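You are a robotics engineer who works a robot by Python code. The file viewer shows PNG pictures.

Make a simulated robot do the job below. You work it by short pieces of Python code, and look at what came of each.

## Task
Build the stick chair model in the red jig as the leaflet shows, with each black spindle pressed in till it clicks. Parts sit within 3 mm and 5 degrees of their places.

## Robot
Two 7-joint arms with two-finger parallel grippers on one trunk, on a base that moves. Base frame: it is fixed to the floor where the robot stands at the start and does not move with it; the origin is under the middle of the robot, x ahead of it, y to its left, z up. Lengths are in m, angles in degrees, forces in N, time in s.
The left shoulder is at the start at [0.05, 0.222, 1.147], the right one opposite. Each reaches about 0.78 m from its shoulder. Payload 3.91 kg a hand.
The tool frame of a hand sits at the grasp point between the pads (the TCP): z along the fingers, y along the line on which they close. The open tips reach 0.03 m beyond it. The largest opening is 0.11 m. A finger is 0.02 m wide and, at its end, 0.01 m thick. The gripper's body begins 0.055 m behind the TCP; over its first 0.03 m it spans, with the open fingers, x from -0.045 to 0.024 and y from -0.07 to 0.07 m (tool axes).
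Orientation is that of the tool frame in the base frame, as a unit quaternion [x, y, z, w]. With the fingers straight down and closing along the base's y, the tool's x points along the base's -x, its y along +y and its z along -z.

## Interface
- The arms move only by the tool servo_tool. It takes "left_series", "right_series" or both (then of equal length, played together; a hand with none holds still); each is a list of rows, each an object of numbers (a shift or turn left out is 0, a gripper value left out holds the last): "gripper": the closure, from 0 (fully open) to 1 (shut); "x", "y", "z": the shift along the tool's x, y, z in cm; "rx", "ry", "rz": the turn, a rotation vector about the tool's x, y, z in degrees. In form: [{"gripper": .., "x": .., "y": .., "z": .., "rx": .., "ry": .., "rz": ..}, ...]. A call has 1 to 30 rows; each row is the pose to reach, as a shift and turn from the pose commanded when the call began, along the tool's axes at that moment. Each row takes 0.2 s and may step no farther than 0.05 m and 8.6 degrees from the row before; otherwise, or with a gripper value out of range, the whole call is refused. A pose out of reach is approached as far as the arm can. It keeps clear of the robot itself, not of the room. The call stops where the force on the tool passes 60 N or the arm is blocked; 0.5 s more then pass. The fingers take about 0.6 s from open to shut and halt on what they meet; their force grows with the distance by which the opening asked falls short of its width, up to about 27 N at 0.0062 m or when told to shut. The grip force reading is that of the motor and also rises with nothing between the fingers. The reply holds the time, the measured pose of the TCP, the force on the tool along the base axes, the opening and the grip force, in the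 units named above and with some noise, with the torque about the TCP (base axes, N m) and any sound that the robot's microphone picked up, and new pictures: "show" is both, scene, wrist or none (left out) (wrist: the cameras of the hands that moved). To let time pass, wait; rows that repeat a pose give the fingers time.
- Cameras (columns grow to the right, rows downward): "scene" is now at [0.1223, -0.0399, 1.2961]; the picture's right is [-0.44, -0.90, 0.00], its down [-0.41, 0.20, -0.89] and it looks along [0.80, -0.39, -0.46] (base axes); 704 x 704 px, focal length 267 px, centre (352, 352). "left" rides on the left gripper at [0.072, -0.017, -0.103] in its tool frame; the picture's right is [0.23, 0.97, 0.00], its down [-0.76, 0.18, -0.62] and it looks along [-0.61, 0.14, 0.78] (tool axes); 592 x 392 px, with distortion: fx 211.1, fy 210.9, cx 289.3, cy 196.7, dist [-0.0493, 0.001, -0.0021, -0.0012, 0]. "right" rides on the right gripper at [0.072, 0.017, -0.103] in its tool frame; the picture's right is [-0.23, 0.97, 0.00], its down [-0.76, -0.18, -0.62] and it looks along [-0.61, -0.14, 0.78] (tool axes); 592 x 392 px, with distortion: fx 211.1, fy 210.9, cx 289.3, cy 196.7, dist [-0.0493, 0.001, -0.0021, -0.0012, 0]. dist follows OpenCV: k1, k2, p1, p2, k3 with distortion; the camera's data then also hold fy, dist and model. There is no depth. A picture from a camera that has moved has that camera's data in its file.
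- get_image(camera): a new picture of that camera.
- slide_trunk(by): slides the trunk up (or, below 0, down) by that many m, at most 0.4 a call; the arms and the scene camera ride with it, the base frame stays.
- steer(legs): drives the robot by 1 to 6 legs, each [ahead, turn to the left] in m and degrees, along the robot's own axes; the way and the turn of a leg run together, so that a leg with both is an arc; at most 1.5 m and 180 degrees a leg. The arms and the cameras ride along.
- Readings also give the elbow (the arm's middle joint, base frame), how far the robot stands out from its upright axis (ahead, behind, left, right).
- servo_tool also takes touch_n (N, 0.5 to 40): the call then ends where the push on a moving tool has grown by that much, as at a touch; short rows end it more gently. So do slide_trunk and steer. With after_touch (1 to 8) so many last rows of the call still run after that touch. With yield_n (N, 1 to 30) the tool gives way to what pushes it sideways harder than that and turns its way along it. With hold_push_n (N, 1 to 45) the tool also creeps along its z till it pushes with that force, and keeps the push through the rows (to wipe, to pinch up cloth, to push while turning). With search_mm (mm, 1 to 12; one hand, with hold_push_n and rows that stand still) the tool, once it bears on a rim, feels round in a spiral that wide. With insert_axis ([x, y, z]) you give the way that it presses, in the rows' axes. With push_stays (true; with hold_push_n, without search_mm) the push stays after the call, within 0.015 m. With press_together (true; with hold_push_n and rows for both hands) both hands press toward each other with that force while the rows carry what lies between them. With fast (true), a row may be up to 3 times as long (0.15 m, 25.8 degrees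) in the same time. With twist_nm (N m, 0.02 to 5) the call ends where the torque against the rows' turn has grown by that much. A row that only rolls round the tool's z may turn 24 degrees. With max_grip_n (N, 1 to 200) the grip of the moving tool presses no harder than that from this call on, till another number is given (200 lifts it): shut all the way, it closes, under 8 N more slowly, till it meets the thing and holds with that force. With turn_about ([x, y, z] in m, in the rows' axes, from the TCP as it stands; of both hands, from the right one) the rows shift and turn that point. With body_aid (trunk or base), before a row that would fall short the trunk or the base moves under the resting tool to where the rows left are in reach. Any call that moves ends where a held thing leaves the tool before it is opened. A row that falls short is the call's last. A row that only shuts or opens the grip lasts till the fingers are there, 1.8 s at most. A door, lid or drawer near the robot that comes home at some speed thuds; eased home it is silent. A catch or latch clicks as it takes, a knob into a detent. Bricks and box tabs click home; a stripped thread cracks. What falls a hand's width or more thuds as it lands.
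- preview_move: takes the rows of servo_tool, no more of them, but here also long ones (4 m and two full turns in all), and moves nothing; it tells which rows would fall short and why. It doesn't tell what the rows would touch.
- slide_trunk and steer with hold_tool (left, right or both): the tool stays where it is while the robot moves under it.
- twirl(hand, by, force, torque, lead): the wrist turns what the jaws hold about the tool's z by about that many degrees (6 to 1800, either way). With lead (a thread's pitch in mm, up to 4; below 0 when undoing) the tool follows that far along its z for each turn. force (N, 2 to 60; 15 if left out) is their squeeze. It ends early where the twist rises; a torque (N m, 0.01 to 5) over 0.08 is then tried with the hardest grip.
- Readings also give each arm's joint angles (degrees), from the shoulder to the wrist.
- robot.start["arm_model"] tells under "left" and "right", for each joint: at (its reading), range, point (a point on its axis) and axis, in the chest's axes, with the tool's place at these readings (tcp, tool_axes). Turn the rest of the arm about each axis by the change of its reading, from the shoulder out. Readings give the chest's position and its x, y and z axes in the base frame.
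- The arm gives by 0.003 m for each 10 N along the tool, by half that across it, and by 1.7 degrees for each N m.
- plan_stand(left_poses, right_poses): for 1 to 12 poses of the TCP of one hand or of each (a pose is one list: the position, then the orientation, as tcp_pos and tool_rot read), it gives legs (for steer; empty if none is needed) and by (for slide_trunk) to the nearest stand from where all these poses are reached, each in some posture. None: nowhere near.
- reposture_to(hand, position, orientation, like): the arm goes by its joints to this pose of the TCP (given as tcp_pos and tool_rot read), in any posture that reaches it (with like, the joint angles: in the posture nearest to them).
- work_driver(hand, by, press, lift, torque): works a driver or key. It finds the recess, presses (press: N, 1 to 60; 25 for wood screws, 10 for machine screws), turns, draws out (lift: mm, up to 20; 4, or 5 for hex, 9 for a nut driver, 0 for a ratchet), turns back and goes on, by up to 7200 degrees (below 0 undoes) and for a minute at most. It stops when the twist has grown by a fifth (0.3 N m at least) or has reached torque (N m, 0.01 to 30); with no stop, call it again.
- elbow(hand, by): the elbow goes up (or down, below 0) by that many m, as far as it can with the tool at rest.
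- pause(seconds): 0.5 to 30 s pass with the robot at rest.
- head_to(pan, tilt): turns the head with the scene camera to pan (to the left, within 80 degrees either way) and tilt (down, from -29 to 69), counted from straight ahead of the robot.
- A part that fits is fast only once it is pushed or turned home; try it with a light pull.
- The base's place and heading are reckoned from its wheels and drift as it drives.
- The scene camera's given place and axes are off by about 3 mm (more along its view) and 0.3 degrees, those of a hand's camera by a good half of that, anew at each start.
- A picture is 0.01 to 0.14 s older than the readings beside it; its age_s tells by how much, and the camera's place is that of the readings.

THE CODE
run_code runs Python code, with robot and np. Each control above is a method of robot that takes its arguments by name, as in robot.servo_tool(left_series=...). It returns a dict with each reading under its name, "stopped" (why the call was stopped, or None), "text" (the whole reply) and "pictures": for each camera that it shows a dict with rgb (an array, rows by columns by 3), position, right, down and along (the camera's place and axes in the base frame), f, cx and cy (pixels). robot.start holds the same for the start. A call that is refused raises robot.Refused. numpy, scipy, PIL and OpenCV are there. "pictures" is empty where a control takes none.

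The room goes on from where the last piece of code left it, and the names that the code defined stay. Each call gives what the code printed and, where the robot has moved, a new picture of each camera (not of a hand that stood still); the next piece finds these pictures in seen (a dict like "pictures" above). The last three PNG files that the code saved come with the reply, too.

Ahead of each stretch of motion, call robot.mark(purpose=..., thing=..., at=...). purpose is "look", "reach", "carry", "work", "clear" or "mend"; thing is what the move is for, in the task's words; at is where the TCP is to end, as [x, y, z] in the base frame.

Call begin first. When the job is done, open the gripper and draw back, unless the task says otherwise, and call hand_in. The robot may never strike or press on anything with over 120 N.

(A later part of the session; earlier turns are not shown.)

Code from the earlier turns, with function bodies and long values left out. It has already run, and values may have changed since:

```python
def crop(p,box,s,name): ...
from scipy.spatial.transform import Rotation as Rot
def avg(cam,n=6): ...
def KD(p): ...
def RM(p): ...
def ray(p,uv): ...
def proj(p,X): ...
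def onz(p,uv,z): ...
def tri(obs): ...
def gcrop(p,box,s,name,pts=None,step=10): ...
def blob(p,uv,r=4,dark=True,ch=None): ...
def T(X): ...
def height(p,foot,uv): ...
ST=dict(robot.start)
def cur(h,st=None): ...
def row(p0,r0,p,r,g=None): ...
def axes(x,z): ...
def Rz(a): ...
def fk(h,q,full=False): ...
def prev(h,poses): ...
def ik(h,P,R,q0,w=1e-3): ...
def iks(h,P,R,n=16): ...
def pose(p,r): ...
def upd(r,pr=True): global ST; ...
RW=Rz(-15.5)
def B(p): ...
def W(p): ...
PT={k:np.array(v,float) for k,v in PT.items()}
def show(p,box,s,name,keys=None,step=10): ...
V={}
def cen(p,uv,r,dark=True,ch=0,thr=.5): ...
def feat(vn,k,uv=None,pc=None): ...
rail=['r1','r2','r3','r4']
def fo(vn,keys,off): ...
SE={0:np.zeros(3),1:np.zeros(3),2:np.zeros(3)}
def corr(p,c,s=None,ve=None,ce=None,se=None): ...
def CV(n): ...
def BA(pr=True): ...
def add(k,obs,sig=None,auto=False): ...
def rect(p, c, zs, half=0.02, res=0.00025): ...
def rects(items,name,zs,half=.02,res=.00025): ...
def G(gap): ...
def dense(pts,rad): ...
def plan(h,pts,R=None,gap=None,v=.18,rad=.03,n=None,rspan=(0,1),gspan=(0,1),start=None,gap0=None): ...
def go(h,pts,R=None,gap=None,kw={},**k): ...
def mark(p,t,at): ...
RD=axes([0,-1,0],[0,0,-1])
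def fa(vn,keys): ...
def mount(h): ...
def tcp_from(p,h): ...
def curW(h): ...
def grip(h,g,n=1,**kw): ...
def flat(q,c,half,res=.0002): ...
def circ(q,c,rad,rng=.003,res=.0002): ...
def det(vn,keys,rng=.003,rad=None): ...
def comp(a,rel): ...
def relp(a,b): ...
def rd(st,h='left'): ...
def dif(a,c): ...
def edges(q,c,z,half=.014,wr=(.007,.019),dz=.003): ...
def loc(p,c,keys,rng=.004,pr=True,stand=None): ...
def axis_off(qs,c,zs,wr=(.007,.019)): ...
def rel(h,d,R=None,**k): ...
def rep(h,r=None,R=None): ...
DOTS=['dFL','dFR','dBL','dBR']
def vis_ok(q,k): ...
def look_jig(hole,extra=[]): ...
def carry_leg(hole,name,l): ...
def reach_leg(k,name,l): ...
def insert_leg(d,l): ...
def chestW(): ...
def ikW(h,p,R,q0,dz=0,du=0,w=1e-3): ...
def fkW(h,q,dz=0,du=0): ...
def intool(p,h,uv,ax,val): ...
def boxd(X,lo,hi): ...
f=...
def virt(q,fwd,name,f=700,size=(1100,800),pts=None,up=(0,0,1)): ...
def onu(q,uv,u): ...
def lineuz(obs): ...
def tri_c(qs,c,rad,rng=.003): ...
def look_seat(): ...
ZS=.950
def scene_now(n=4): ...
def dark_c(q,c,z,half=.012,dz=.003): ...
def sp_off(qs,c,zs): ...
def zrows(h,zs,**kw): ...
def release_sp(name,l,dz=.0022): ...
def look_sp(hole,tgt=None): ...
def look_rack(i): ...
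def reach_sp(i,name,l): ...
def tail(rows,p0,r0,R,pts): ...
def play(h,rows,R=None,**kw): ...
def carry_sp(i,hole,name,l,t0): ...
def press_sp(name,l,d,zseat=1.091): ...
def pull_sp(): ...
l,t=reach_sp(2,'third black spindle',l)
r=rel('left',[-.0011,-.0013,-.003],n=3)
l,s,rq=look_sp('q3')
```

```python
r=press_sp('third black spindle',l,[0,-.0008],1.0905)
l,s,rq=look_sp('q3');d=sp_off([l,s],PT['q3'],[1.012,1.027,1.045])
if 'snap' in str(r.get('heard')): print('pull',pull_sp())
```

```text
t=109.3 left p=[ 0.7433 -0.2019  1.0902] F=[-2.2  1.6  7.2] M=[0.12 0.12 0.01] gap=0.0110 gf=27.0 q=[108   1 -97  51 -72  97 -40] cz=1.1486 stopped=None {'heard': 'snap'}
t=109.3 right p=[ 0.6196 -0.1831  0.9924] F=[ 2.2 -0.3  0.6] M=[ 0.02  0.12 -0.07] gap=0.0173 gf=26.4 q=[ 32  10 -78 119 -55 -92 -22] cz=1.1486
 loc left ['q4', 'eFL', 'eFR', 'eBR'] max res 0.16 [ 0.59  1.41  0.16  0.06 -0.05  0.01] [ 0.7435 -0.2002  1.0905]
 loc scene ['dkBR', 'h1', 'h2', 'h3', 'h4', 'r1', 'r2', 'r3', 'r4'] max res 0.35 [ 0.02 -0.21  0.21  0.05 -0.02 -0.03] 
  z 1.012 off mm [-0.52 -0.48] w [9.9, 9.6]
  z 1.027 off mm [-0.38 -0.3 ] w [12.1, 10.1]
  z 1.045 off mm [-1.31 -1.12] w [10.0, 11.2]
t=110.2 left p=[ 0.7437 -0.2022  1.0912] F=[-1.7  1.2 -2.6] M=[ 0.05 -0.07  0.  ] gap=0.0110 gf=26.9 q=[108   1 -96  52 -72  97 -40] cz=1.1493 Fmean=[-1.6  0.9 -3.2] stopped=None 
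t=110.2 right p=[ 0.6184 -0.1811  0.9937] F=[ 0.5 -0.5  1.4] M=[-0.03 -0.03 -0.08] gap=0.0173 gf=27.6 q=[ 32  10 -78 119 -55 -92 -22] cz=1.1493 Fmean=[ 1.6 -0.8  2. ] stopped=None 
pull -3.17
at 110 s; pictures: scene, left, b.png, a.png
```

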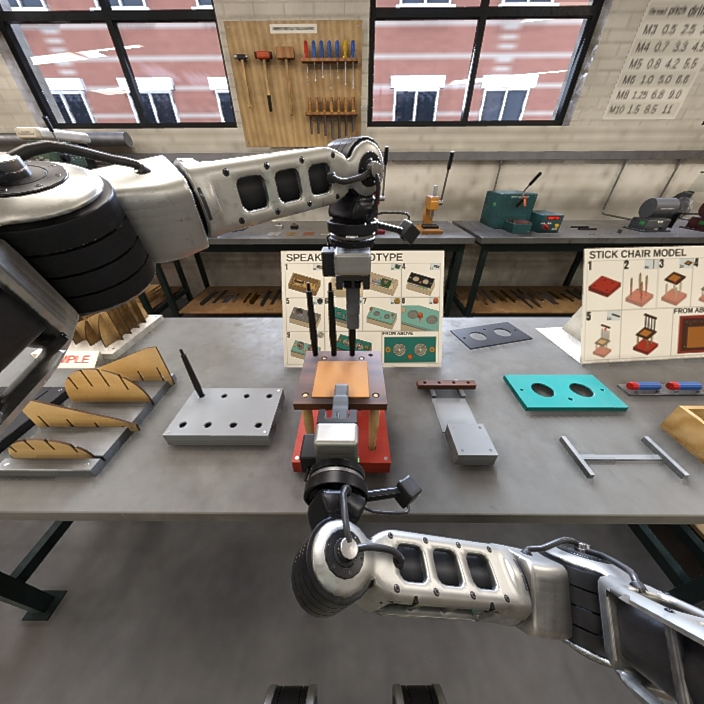

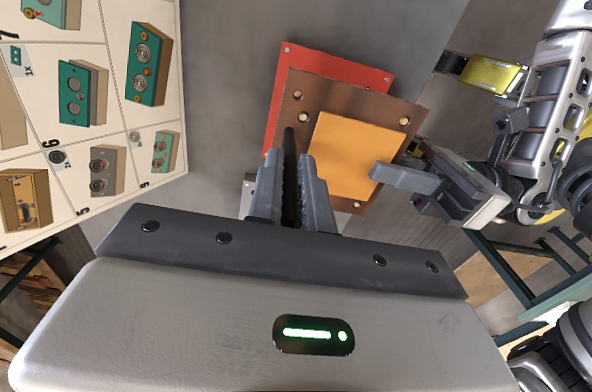

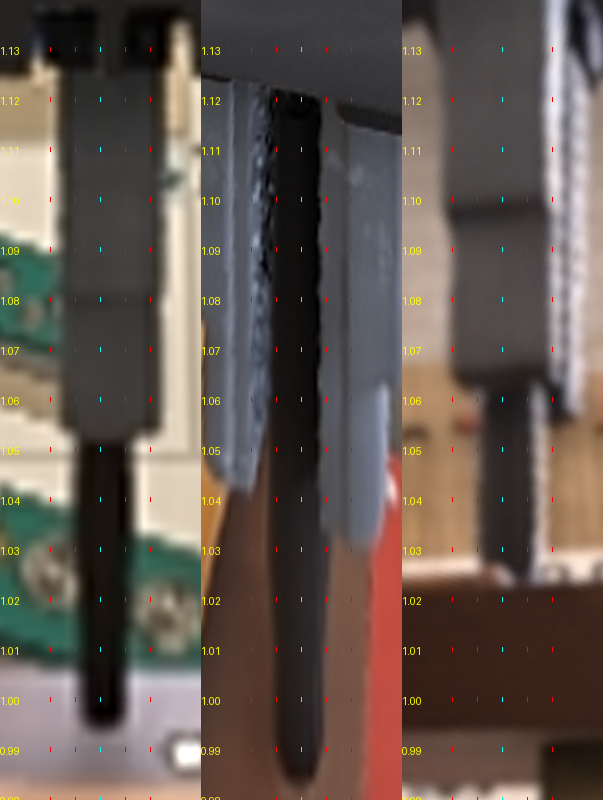

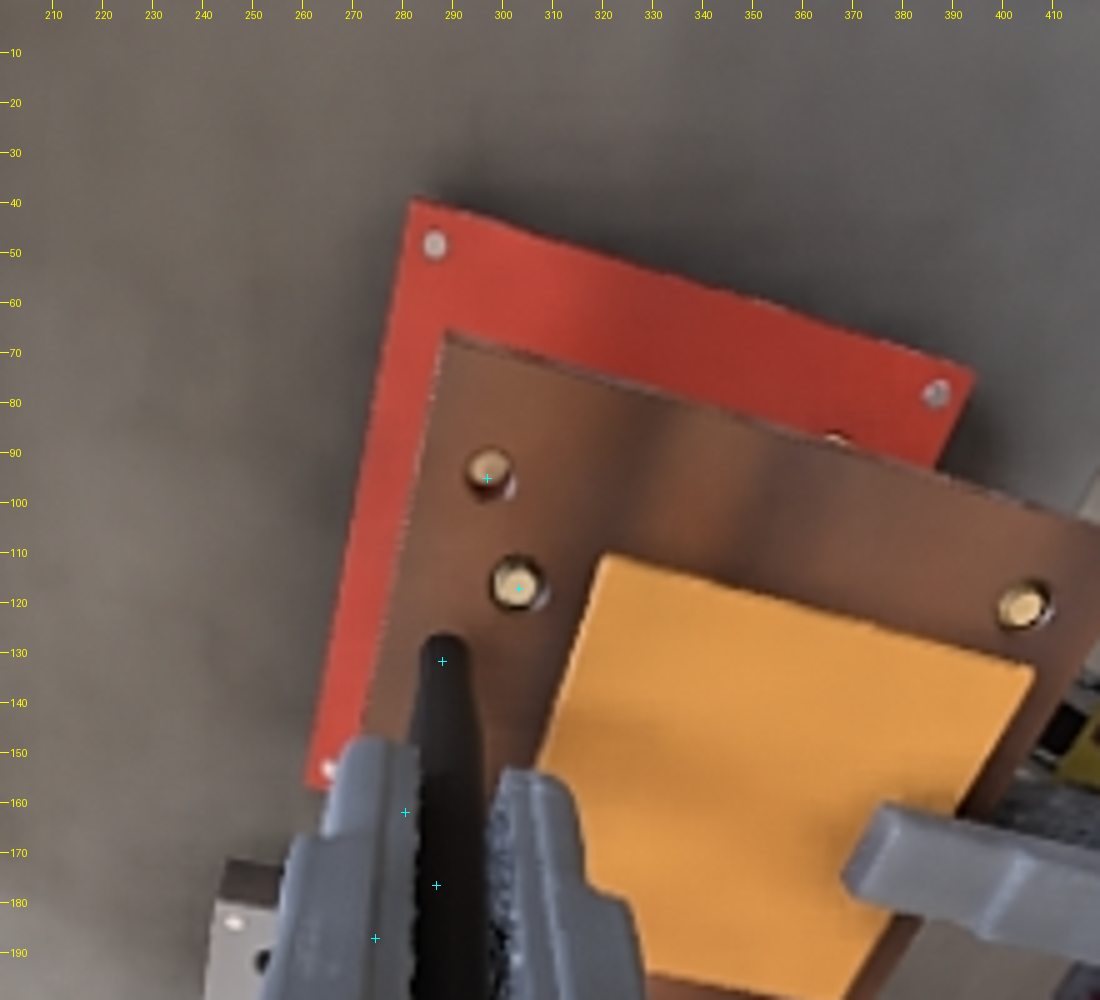

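```python
def reach_sp(i,name,l):
    p=l['tcp'][0];t=np.r_[PT['g%d'%i][:2]+[.0003,.0004],ZS]
    mark('reach',name,t)
    go('left',[[p[0],p[1]+.02,1.115],[p[0],-.085,1.12],t+[0,0,.15],t],RD,gap=.036,v=.17,rad=.045,start=l['tcp'])
    return look_rack(i)
QF=['q4']
l=release_sp('third black spindle',l)
l,t=reach_sp(1,'fourth black spindle',l)
assert np.abs(l['tcp'][0]-t).max()<.005
QF=['q4','dBR','dFR']
l,s,rq,zg=carry_sp(1,'q4','fourth black spindle',l,t)
d=sp_off([l,s],PT['q4'],[1.02,1.03,1.045,1.06])
```

```text
t=111.1 left p=[ 0.7438 -0.2002  1.092 ] F=[-0.1  0.3  0.5] M=[ 0.05  0.02 -0.03] gap=0.0399 gf=0.0 q=[108   1 -96  52 -72  97 -40] cz=1.1495 Fmean=[0.1 0.  0.1] stopped=None 
t=111.1 right p=[ 0.6182 -0.1809  0.9921] F=[ 0.  -1.1  1.8] M=[ 0.    0.   -0.05] gap=0.0173 gf=26.7 q=[ 32  10 -78 119 -55 -92 -22] cz=1.1495
 loc left ['q4', 'eFL', 'eFR', 'eBR'] max res 0.25 [ 0.21  0.27 -0.57  0.02 -0.03 -0.17] [ 0.7442 -0.1998  1.0915]
t=114.7 left p=[0.7685 0.1322 0.9475] F=[0.8 0.5 0. ] M=[ 0.01 -0.02  0.03] gap=0.0368 gf=0.1 roterr=[-0.16  0.12  0.27] q=[  96   43 -104   64  -81   83  -70] cz=1.1490 stopped=None 
 loc left ['h1', 'h2'] max res 0.33 [-0.51 -0.33  1.    0.01  0.04  0.02] [0.768  0.1317 0.9486]
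grip off [-2.1 -1.5 -1.4]
t=115.4 left p=[0.7706 0.1312 0.9476] F=[0.9 0.1 0.4] M=[-0.04 -0.01 -0.03] gap=0.0111 gf=27.3 q=[  96   43 -104   64  -81   83  -70] cz=1.1490 Fmean=[0.2 0.2 0. ] stopped=None 
 loc left ['h1', 'h2', 'h3'] max res 0.37 [ 0.01 -1.    3.25 -0.05  0.04 -0.02] [0.7709 0.1301 0.9508]
grip off [ 0.8 -3.1  0.8]
22 side gap to neighbour 0.01428303507022173
t=121.0 left p=[ 0.7403 -0.2342  1.1077] F=[ 0.5 -0.1 -0.2] M=[ 0.   -0.01  0.02] gap=0.0110 gf=27.2 roterr=[ 0.    0.   -0.17] q=[110  -6 -96  42 -71  99 -41] cz=1.1493 stopped=None 
t=121.0 right p=[ 0.6183 -0.1811  0.9921] F=[-0.3  0.4  0.5] M=[0.01 0.02 0.05] gap=0.0173 gf=26.7 q=[ 32  10 -78 119 -55 -92 -22] cz=1.1493
 loc left ['dBR', 'dFR', 'eFR'] max res 0.14 [ 1.14  0.23 -0.29 -0.02 -0.06 -0.04] [ 0.7415 -0.2337  1.1074]
 loc scene ['dkBR', 'h1', 'h2', 'h3', 'h4', 'r1', 'r2', 'r3', 'r4'] max res 0.40 [-0.1  -0.2   0.32  0.03 -0.01 -0.02] 
  z 1.02 off mm [-1.92  1.53] w [8.9, 9.6]
  z 1.03 off mm [-2.18  1.78] w [10.8, 9.5]
  z 1.045 off mm [-1.85  1.44] w [11.5, 11.2]
  z 1.06 off mm [-2.99  1.35] w [9.5, 12.4]
at 121 s; pictures: scene, left, b.png, a.png
```

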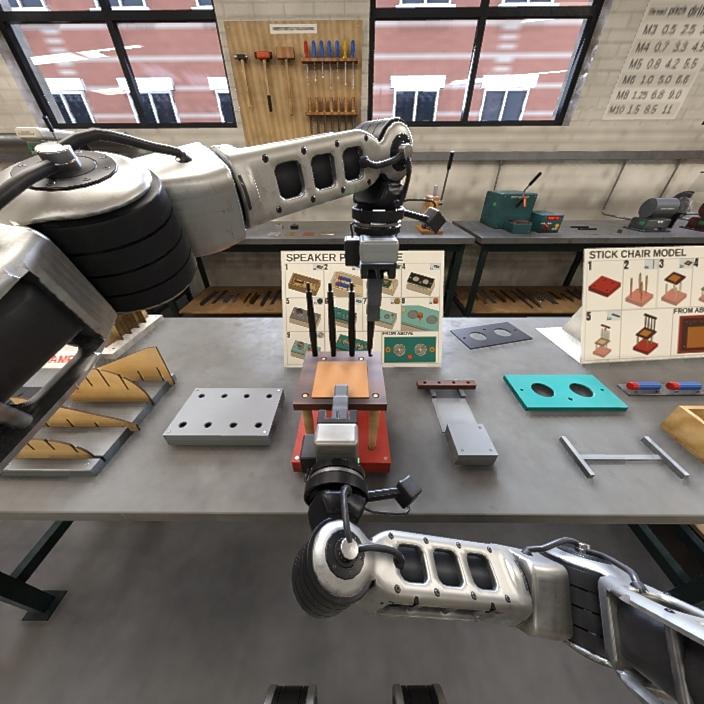

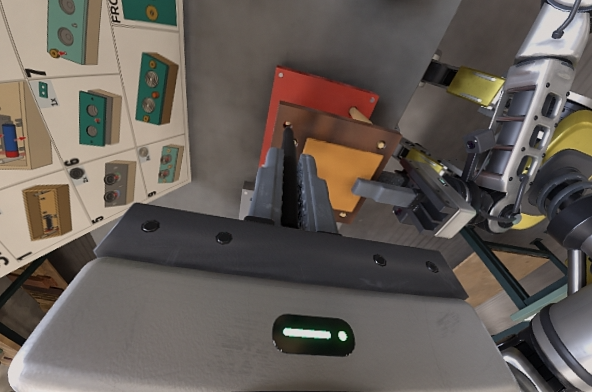

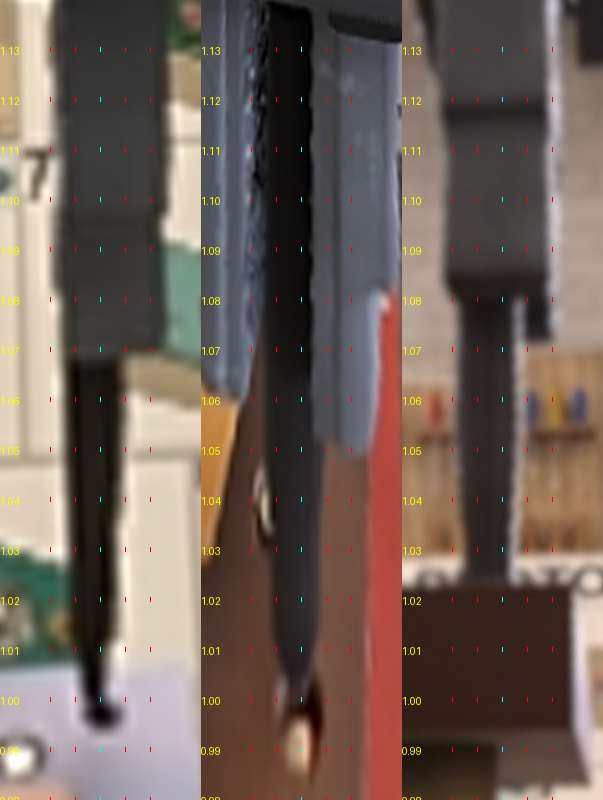

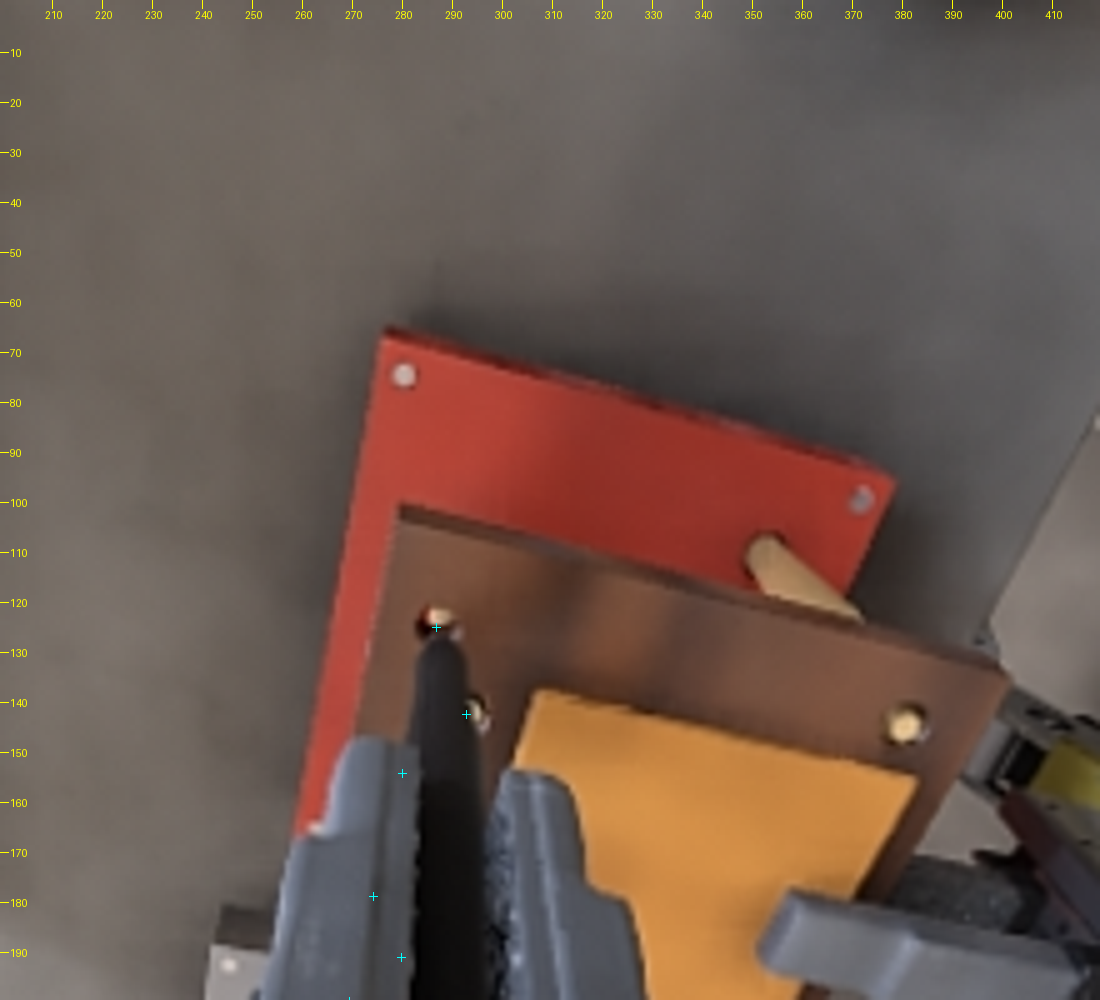

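```python
r=rel('left',[.0008,-.0009,-.0025],n=3)
l,s,rq=look_sp('q4');d=sp_off([l,s],PT['q4'],[1.017,1.027,1.045])
```

```text
t=121.8 left p=[ 0.7436 -0.2353  1.1047] F=[ 0.  -0.1 -0.9] M=[-0.    0.08  0.03] gap=0.0110 gf=26.8 q=[109  -7 -96  41 -71  99 -42] cz=1.1493 stopped=None 
 loc left ['dBR', 'dFR', 'eFR'] max res 0.23 [-0.22  0.12 -0.11 -0.02  0.03  0.02] [ 0.7432 -0.2353  1.1045]
 loc scene ['dkBR', 'h1', 'h2', 'h3', 'h4', 'r1', 'r2', 'r3', 'r4'] max res 0.34 [-0.06 -0.15  0.31  0.04 -0.01 -0.01] 
  z 1.017 off mm [ 0.12 -0.36] w [10.0, 9.6]
  z 1.027 off mm [-0.14 -0.17] w [10.3, 9.6]
  z 1.045 off mm [-1.39 -0.33] w [10.2, 11.1]
at 122 s; pictures: scene, b.png, a.png
```

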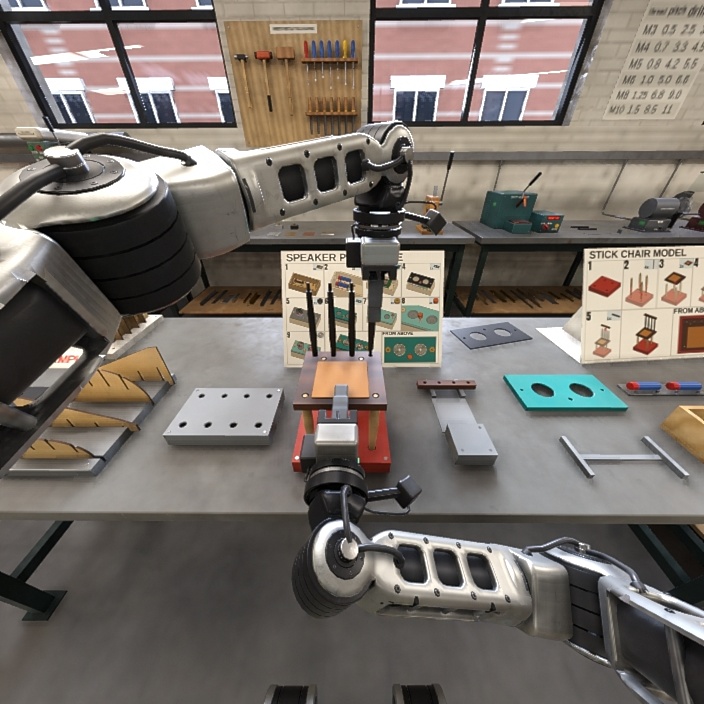

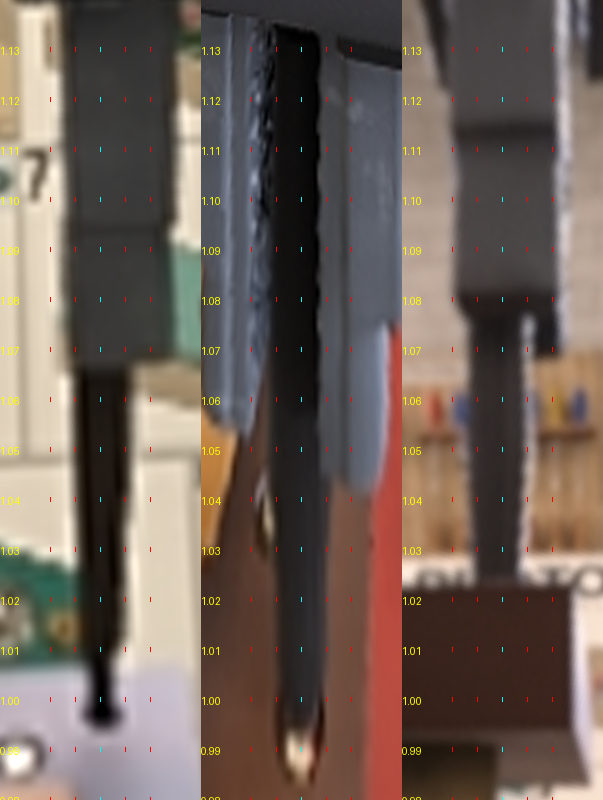

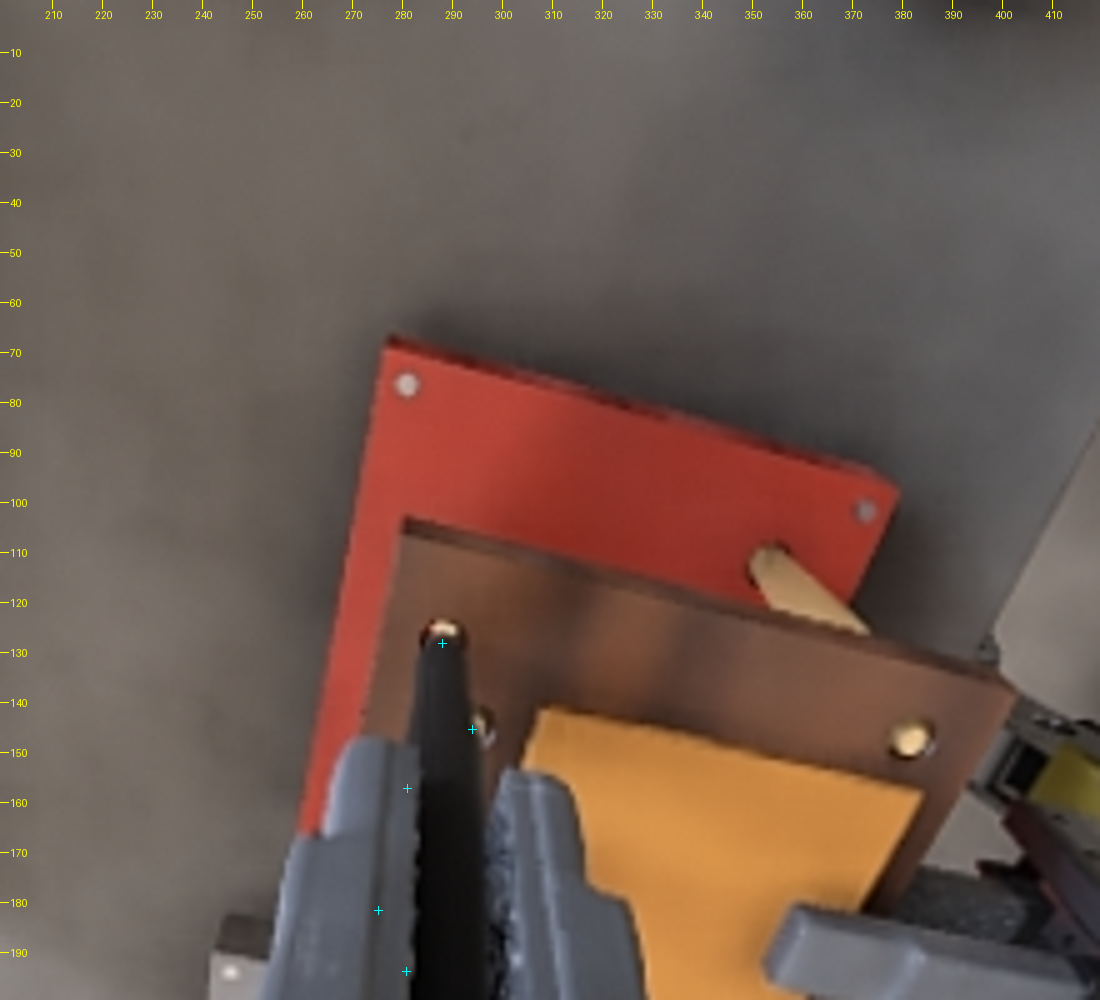

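```python
r=press_sp('fourth black spindle',l,[0,0],1.090)
l,s,rq=look_sp('q4');d=sp_off([l,s],PT['q4'],[1.012,1.027,1.045])
if 'snap' in str(r.get('heard')): print('pull',pull_sp())
```

```text
t=124.0 left p=[ 0.7421 -0.2353  1.0898] F=[-0.1 -0.4  3.6] M=[-0.03 -0.01  0.  ] gap=0.0110 gf=26.3 q=[108  -6 -97  44 -71  97 -40] cz=1.1494 stopped=None {'heard': 'snap'}
t=124.0 right p=[ 0.6179 -0.1809  0.9921] F=[-0.4  0.6  1. ] M=[0.06 0.08 0.03] gap=0.0173 gf=27.1 q=[ 32  10 -78 119 -55 -92 -22] cz=1.1494
 loc left ['dBR', 'eFL', 'eFR'] max res 0.19 [ 0.38  0.22 -0.01  0.02  0.02 -0.08] [ 0.7425 -0.235   1.0898]
 loc scene ['dkBR', 'h1', 'h2', 'h3', 'h4', 'r1', 'r2', 'r3', 'r4'] max res 0.36 [ 0.01 -0.2   0.21  0.04 -0.01 -0.02] 
  z 1.012 off mm [-0.65  0.24] w [10.0, 8.2]
  z 1.027 off mm [-0.8   0.39] w [11.9, 10.7]
  z 1.045 off mm [-2.14 -0.27] w [10.0, 11.1]
t=124.9 left p=[ 0.7416 -0.2363  1.092 ] F=[-0.9  0.  -2.8] M=[-0.09 -0.07  0.01] gap=0.0110 gf=26.8 q=[108  -6 -97  44 -71  97 -40] cz=1.1492 Fmean=[ 0.6 -0.2 -2.2] stopped=None 
t=124.9 right p=[ 0.6185 -0.1813  0.9925] F=[0.8 0.4 1.5] M=[-0.03 -0.11 -0.05] gap=0.0173 gf=26.6 q=[ 32  10 -78 119 -56 -92 -22] cz=1.1492 Fmean=[-0.2  0.3  1.1] stopped=None 
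pull -2.8
at 125 s; pictures: scene, left, b.png, a.png
```

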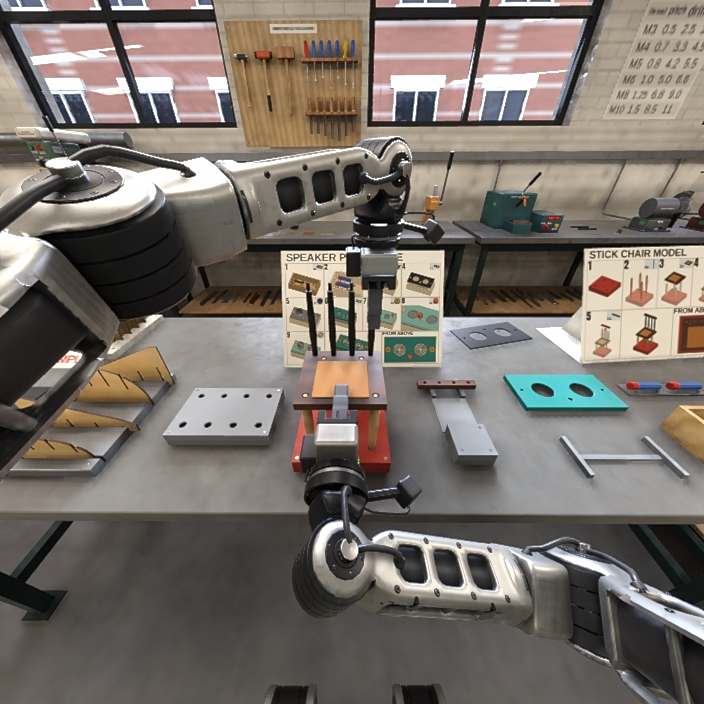

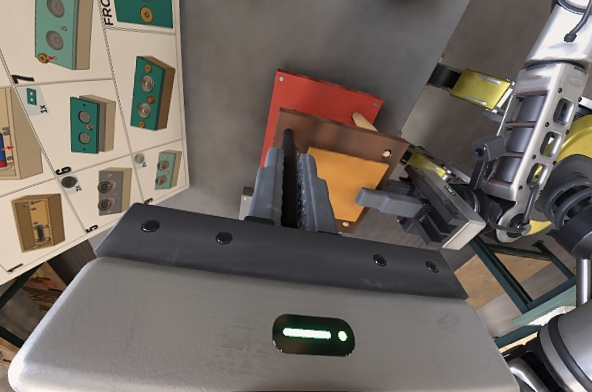

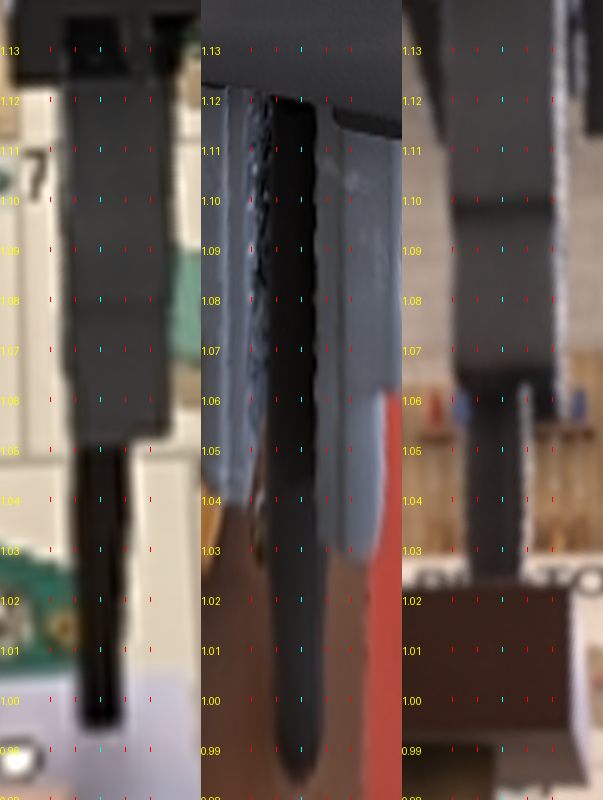

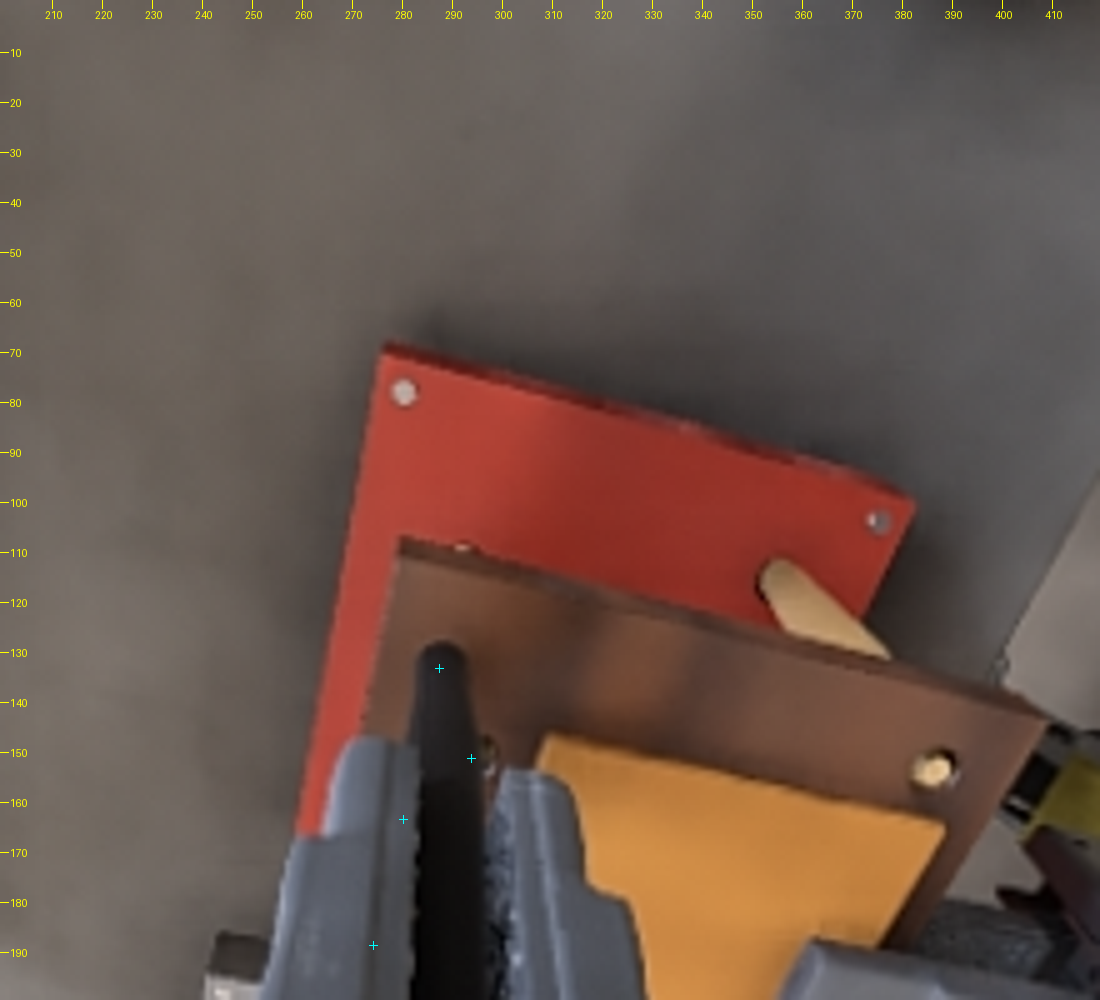

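```python
QF=['dBR','dFR']
l=release_sp('fourth black spindle',l)
p=l['tcp'][0];tw=np.array([.625,0.0,1.195]);RLW=Rot.from_euler('x',-58,degrees=True)*RD
mark('clear','fourth black spindle',tw)
go('left',[[p[0],p[1]+.03,1.125],[p[0],-.135,1.185],tw],RLW,v=.17,rad=.04,start=l['tcp'],rspan=(.42,1))
Lb=avg('left');Sb=avg('scene');Rb=avg('right')
RR=Rz(-.2)*RD
p,r0=curW('right')
pts=[p+[-.042,0,0],[.575,-.285,.975],[.66,-.35,.97],[.735,-.42,.965]]
rows=plan('right',pts,RR,gap=.04,gap0=.04,v=.12,rad=.025,rspan=(.52,1))
print(len(rows),robot.preview_move(right_series=rows)['text'])
q=np.array(ST['right_joint angles'])
hand=np.array([[x,y,z] for x in (-.045,.024) for y in np.linspace(-.075,.075,9) for z in (-.055,-.11)]+[[x,y,z] for x in(-.01,.01) for y in (-.034,-.02,.02,.034) for z in (.03,0,-.03)])
for w in rows:
    P_=p+r0.apply([w['x'],w['y'],w['z']])/100;R_=r0*Rot.from_rotvec([w['rx'],w['ry'],w['rz']],degrees=True);q,e=ikW('right',P_,R_,q);X=P_+R_.apply(hand)
    print(np.round(P_,3),np.round(q),round(e,2),'chair %.3f table %.3f'%(boxd(X,[.62,-.253,.84],[.757,-.11,1.14]),boxd(X,[.6,-.5,.8],[.83,-.09,.87])))
for du in (.08,.1):
  qq=q
  for P_ in [[.815,-.42,.877],[.79,-.39,1.1],[.743,-.32,1.185],[.743,-.182,1.18],[.743,-.182,1.149]]:
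    qq,e=ikW('right',P_,RR,qq,du=du);print(du,P_,np.round(qq),round(e,2))
```

```text
t=125.8 left p=[ 0.7429 -0.2349  1.0879] F=[-0.1  0.2  0.5] M=[ 0.02 -0.   -0.02] gap=0.0399 gf=0.1 q=[108  -6 -97  44 -72  97 -40] cz=1.1493 Fmean=[-0.   0.3 -0. ] stopped=None 
t=125.8 right p=[ 0.6191 -0.1814  0.9925] F=[-0.2 -0.5  1. ] M=[ 0.05  0.04 -0.02] gap=0.0173 gf=27.2 q=[ 32  10 -78 119 -55 -92 -22] cz=1.1493
 loc left ['dBR', 'dFR', 'eFR'] max res 0.73 [-0.03 -0.13  0.95 -0.03  0.1  -0.05] [ 0.7428 -0.2351  1.0888]
t=129.6 left p=[ 0.6223 -0.0008  1.1948] F=[ 0.2 -0.6 -0.5] M=[ 0.01 -0.02  0.03] gap=0.0399 gf=0.2 roterr=[ 0.02 -0.04  0.18] q=[ 99  68 -73  99 -36  78 -51] cz=1.1478 stopped=None 
30 every row is in reach
[ 0.614 -0.181  0.992] [ 32.   9. -79. 119. -56. -92. -22.] 0.0 chair 0.000 table 0.062
[ 0.609 -0.181  0.992] [ 31.   9. -79. 120. -56. -93. -23.] 0.0 chair 0.000 table 0.066
[ 0.601 -0.181  0.992] [ 31.   9. -80. 121. -57. -94. -23.] 0.0 chair 0.000 table 0.071
[ 0.593 -0.182  0.992] [ 30.   9. -81. 121. -58. -95. -23.] 0.0 chair 0.000 table 0.077
[ 0.585 -0.186  0.992] [ 29.  10. -82. 123. -59. -96. -24.] 0.0 chair 0.005 table 0.083
[ 0.579 -0.194  0.99 ] [ 28.  11. -83. 125. -60. -96. -24.] 0.0 chair 0.011 table 0.086
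[ 0.577 -0.205  0.988] [ 28.  14. -83. 127. -60. -96. -23.] 0.0 chair 0.013 table 0.085
[ 0.576 -0.217  0.986] [ 28.  16. -83. 128. -60. -96. -22.] 0.0 chair 0.013 table 0.083
[ 0.576 -0.23   0.984] [ 27.  19. -83. 130. -60. -95. -21.] 0.0 chair 0.014 table 0.080
[ 0.576 -0.244  0.982] [ 27.  22. -82. 132. -60. -94. -20.] 0.0 chair 0.014 table 0.078
[ 0.576 -0.258  0.98 ] [ 27.  26. -82. 134. -60. -94. -19.] 0.0 chair 0.014 table 0.076
[ 0.577 -0.273  0.977] [ 26.  29. -82. 135. -59. -92. -17.] 0.0 chair 0.016 table 0.073
[ 0.582 -0.287  0.975] [ 27.  33. -81. 136. -58. -91. -15.] 0.0 chair 0.025 table 0.071
[ 0.593 -0.298  0.974] [ 27.  35. -79. 136. -56. -89. -13.] 0.0 chair 0.036 table 0.068
[ 0.605 -0.308  0.973] [ 28.  38. -78. 135. -54. -87. -11.] 0.0 chair 0.045 table 0.057
[ 0.617 -0.317  0.973] [ 30.  39. -74. 137. -45. -86. -13.] 0.0 chair 0.054 table 0.054
[ 0.63  -0.327  0.972] [ 33.  41. -69. 138. -29. -88. -16.] 0.0 chair 0.039 table 0.058
[ 0.642 -0.336  0.971] [ 36.  41. -64. 139. -14. -90. -19.] 0.0 chair 0.038 table 0.058
[ 0.654 -0.345  0.97 ] [ 39.  42. -59. 137.   1. -91. -23.] 0.0 chair 0.047 table 0.056
[ 0.665 -0.355  0.97 ] [ 42.  42. -54. 134.  14. -93. -26.] 0.0 chair 0.056 table 0.054
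[ 0.675 -0.364  0.969] [ 45.  42. -50. 129.  25. -95. -29.] 0.0 chair 0.066 table 0.054
[ 0.685 -0.373  0.968] [ 48.  41. -47. 124.  34. -97. -33.] 0.0 chair 0.074 table 0.054
[ 0.694 -0.381  0.968] [  50.   39.  -46.  118.   42. -100.  -37.] 0.0 chair 0.083 table 0.055
[ 0.702 -0.389  0.967] [  53.   38.  -45.  112.   47. -103.  -40.] 0.0 chair 0.091 table 0.056
[ 0.709 -0.396  0.967] [  55.   37.  -44.  106.   51. -105.  -43.] 0.0 chair 0.098 table 0.057
[ 0.716 -0.402  0.966] [  57.   35.  -44.  100.   55. -108.  -46.] 0.0 chair 0.104 table 0.059
[ 0.722 -0.408  0.966] [  59.   34.  -44.   94.   57. -110.  -48.] 0.0 chair 0.110 table 0.061
[ 0.727 -0.413  0.966] [  61.   32.  -44.   89.   59. -112.  -51.] 0.0 chair 0.115 table 0.062
[ 0.732 -0.417  0.965] [  63.   31.  -45.   85.   60. -113.  -53.] 0.0 chair 0.119 table 0.064
[ 0.735 -0.42   0.965] [  64.   30.  -46.   81.   61. -114.  -54.] 0.0 chair 0.122 table 0.065
0.08 [0.815, -0.42, 0.877] [  56.   31.  -49.   79.   57. -103.  -56.] 0.0
0.08 [0.79, -0.39, 1.1] [  94.   34.  -68.   82.   90. -114.  -41.] 0.0
0.08 [0.743, -0.32, 1.185] [ 111.   26.  -77.   81.  107. -114.  -29.] 0.0
0.08 [0.743, -0.182, 1.18] [ 113.    3.  -79.   64.  106. -110.  -23.] 0.0
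0.08 [0.743, -0.182, 1.149] [ 109.    5.  -80.   69.  105. -107.  -21.] 0.0
0.1 [0.815, -0.42, 0.877] [  54.   33.  -48.   85.   58. -104.  -53.] 0.0
0.1 [0.79, -0.39, 1.1] [  94.   36.  -68.   88.   92. -114.  -38.] 0.0
0.1 [0.743, -0.32, 1.185] [ 112.   28.  -76.   87.  109. -114.  -25.] 0.0
0.1 [0.743, -0.182, 1.18] [ 113.    5.  -78.   70.  108. -110.  -19.] 0.0
0.1 [0.743, -0.182, 1.149] [ 110.    7.  -80.   75.  106. -107.  -17.] 0.0
at 130 s; pictures: scene, left
```

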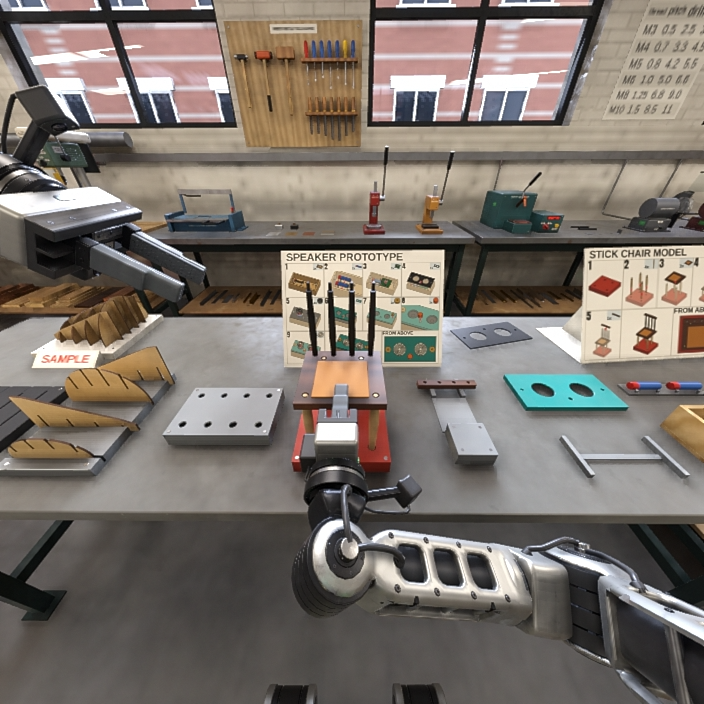

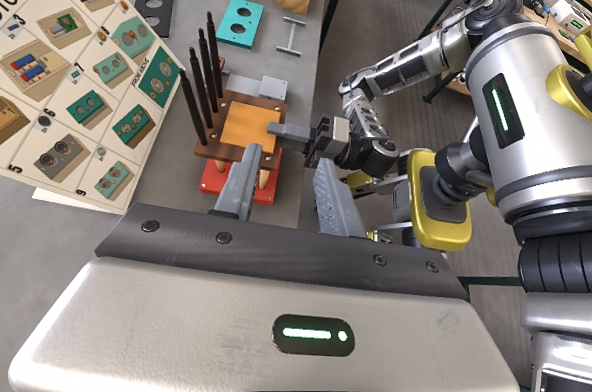

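```python
mark('clear','seat',p+[-.042,0,0])
grip('right',G(.04))
p,r0=curW('right')
pts=[p+[-.043,0,0],[.574,-.285,.975],[.66,-.345,.97],[.735,-.42,.965]]
rows=plan('right',pts,RR,v=.12,rad=.025,rspan=(.45,1))
ang=[np.linalg.norm([w['rx'],w['ry'],w['rz']]) for w in rows];print(len(rows),np.diff(ang).max())
rc=np.mean([PT[k] for k in rail],0)
mark('reach','top rail',np.r_[rc[:2],.877])
play('right',rows,RR);print(W(ST['right_elbow']))
for du in (.06,.08):print(du,prev('right',[(B(np.array(P_)-[du,0,0]),RW*RR) for P_ in [[.815,-.42,.96],[.815,-.42,.877],[.80,-.41,1.05],[.76,-.34,1.185],[.743,-.182,1.18],[.743,-.182,1.145],[.743,-.182,1.19]]]))
Lc=avg('left');Sc=avg('scene');Rc=avg('right')
s=loc(Sc,'scene',DOTS+['dkBR','h1','h2','h3','h4']);l=loc(Lc,'left',['dBL','eFL','eFR','eBL'])
rects([(s,PT[k]) for k in ['q1','q2','q3','q4']]+[(l,PT['q1']),(l,PT['q4'])],'a.png',(.98,1.15),res=.0002)
```

```text
t=130.2 right p=[ 0.6191 -0.1813  0.9923] F=[ 0.7  1.1 -0.5] M=[ 0.   -0.01  0.  ] gap=0.0396 gf=0.1 q=[ 32  10 -78 119 -55 -92 -22] cz=1.1478 Fmean=[-0.1  0.4  0.4] stopped=None 
28 8.022846659825454
t=136.3 right p=[ 0.7333 -0.4201  0.9658] F=[-0.5  0.6  0.8] M=[-0.02 -0.04 -0.01] gap=0.0396 gf=0.2 roterr=[-0.14  0.03 -0.02] q=[  72   36  -60   82   72 -106  -50] cz=1.1486 stopped=None 
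[ 0.5091 -0.5861  1.0813]
0.06 every row is in reach
0.08 every row is in reach
 loc scene ['dFL', 'dFR', 'dkBR', 'h1', 'h2', 'h3', 'h4'] max res 0.32 [-0.27 -0.19  0.36  0.05 -0.03 -0.03] 
 loc left ['dBL', 'eFL', 'eFR', 'eBL'] max res 0.52 [ 1.23  0.39 -0.1   0.03 -0.09  0.01] [ 0.6239 -0.      1.1947]
at 136 s; pictures: scene, right, a.png
```

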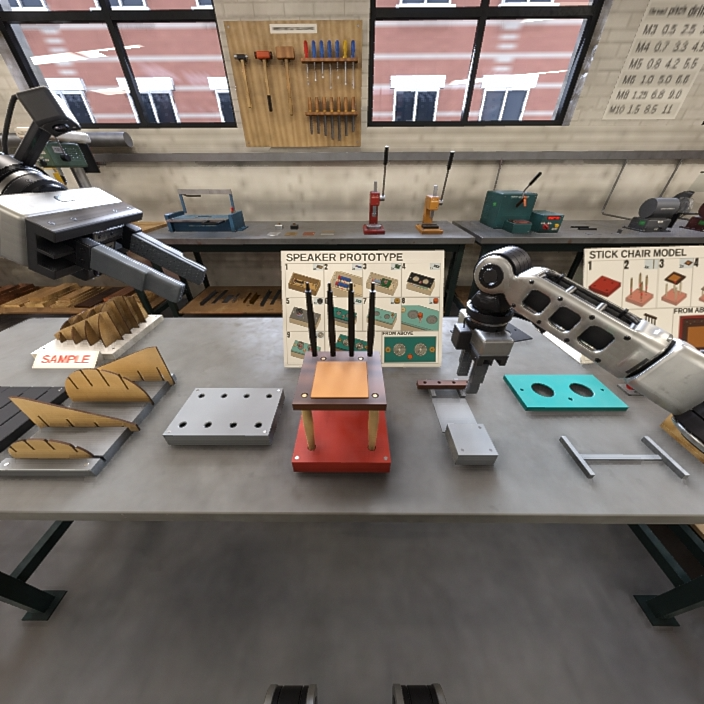

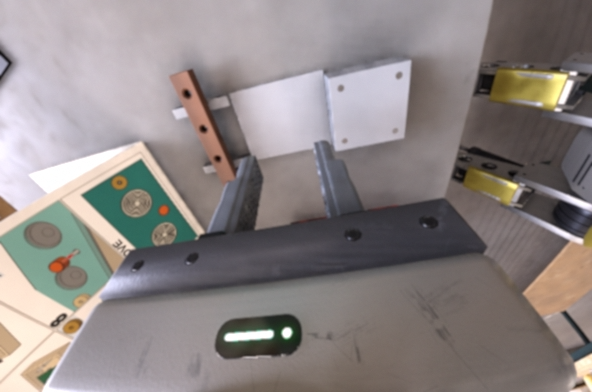

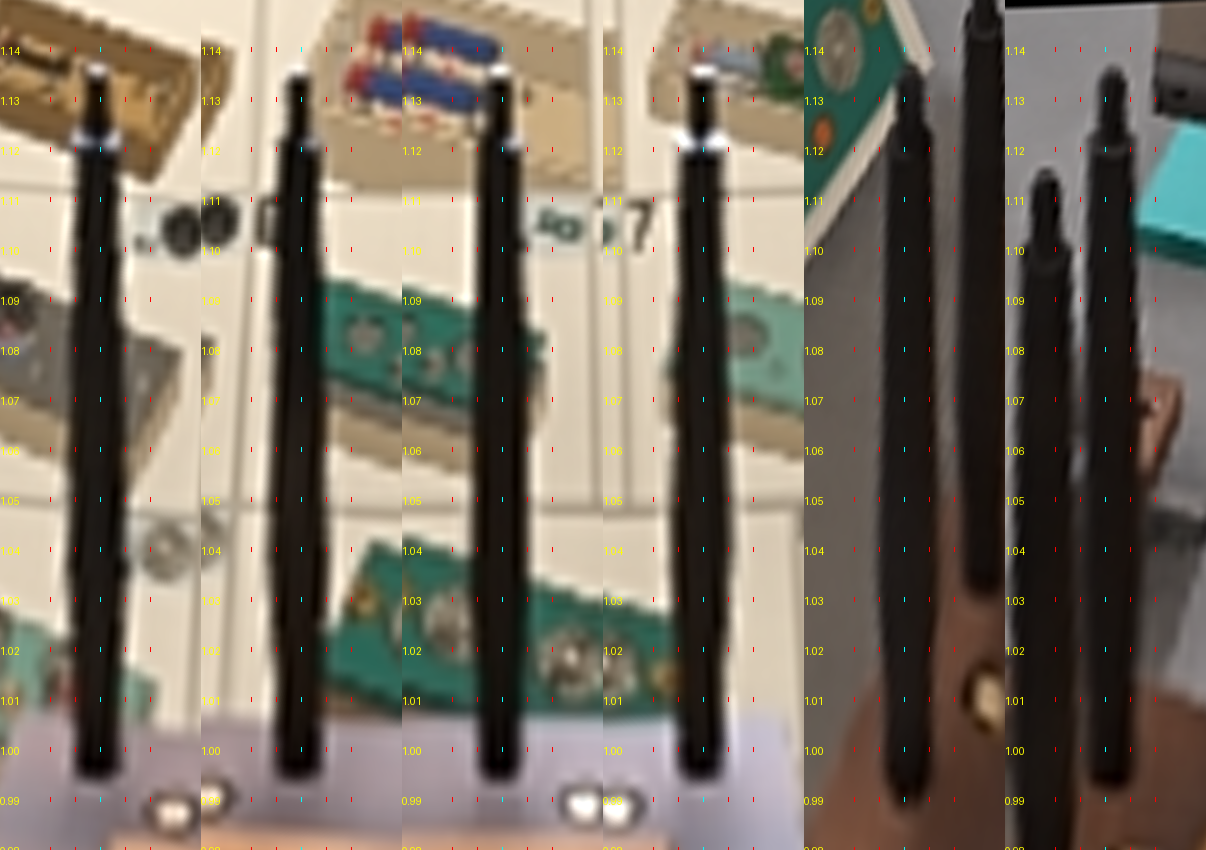

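```python
Sc_,Lc_=s,l
r=upd(robot.steer(legs=[[.08,0]]),False);rep('right',r,RR);rep('left');print(ST['robot x, y, heading'],chestW()[0])
Ld=avg('left');Sd=avg('scene');Rd=avg('right')
SE[3]=np.zeros(3)
V.update({'Sc':(Sc,'scene',2),'Lc':(Lc,'left',2),'Rc':(Rc,'right',2),'Sd':(Sd,'scene',3),'Ld':(Ld,'left',3),'Rd':(Rd,'right',3)})
show(CV('Sd'),(130,260,560,520),2.8,'a.png',keys=DOTS+['dkBR','dkFR','h1','h2','h3','h4','eFL','eFR','eBL','eBR']+rail,step=20)
show(CV('Rd'),(200,20,520,200),4,'b.png',keys=rail,step=20)
gcrop(CV('Ld'),(170,0,400,220),4,'c.png',pts=proj(CV('Ld'),B([PT[k] for k in DOTS+['eFL','eFR','eBL','eBR']]+[PT['q%d'%i]+[0,0,.138] for i in (1,2,3,4)])),step=20)
```

```text
t=137.6 right p=[ 0.8155 -0.4206  0.9665] F=[ 0.4 -0.7  0.2] M=[-0.02  0.01  0.02] gap=0.0396 gf=0.0 roterr=[-0.11 -0.03 -0.07] q=[  72   36  -60   82   72 -106  -50] cz=1.1489 stopped=None 
t=137.6 left p=[ 0.7067 -0.0012  1.1948] F=[-0.2 -0.4  0.8] M=[0.   0.02 0.01] gap=0.0399 gf=0.0 q=[ 99  68 -73  99 -36  78 -51] cz=1.1489
[0.232, -0.2708, -15.5] [ 0.2969 -0.2007  1.1489]
at 138 s; pictures: scene, right, left, a.png, b.png, c.png
```

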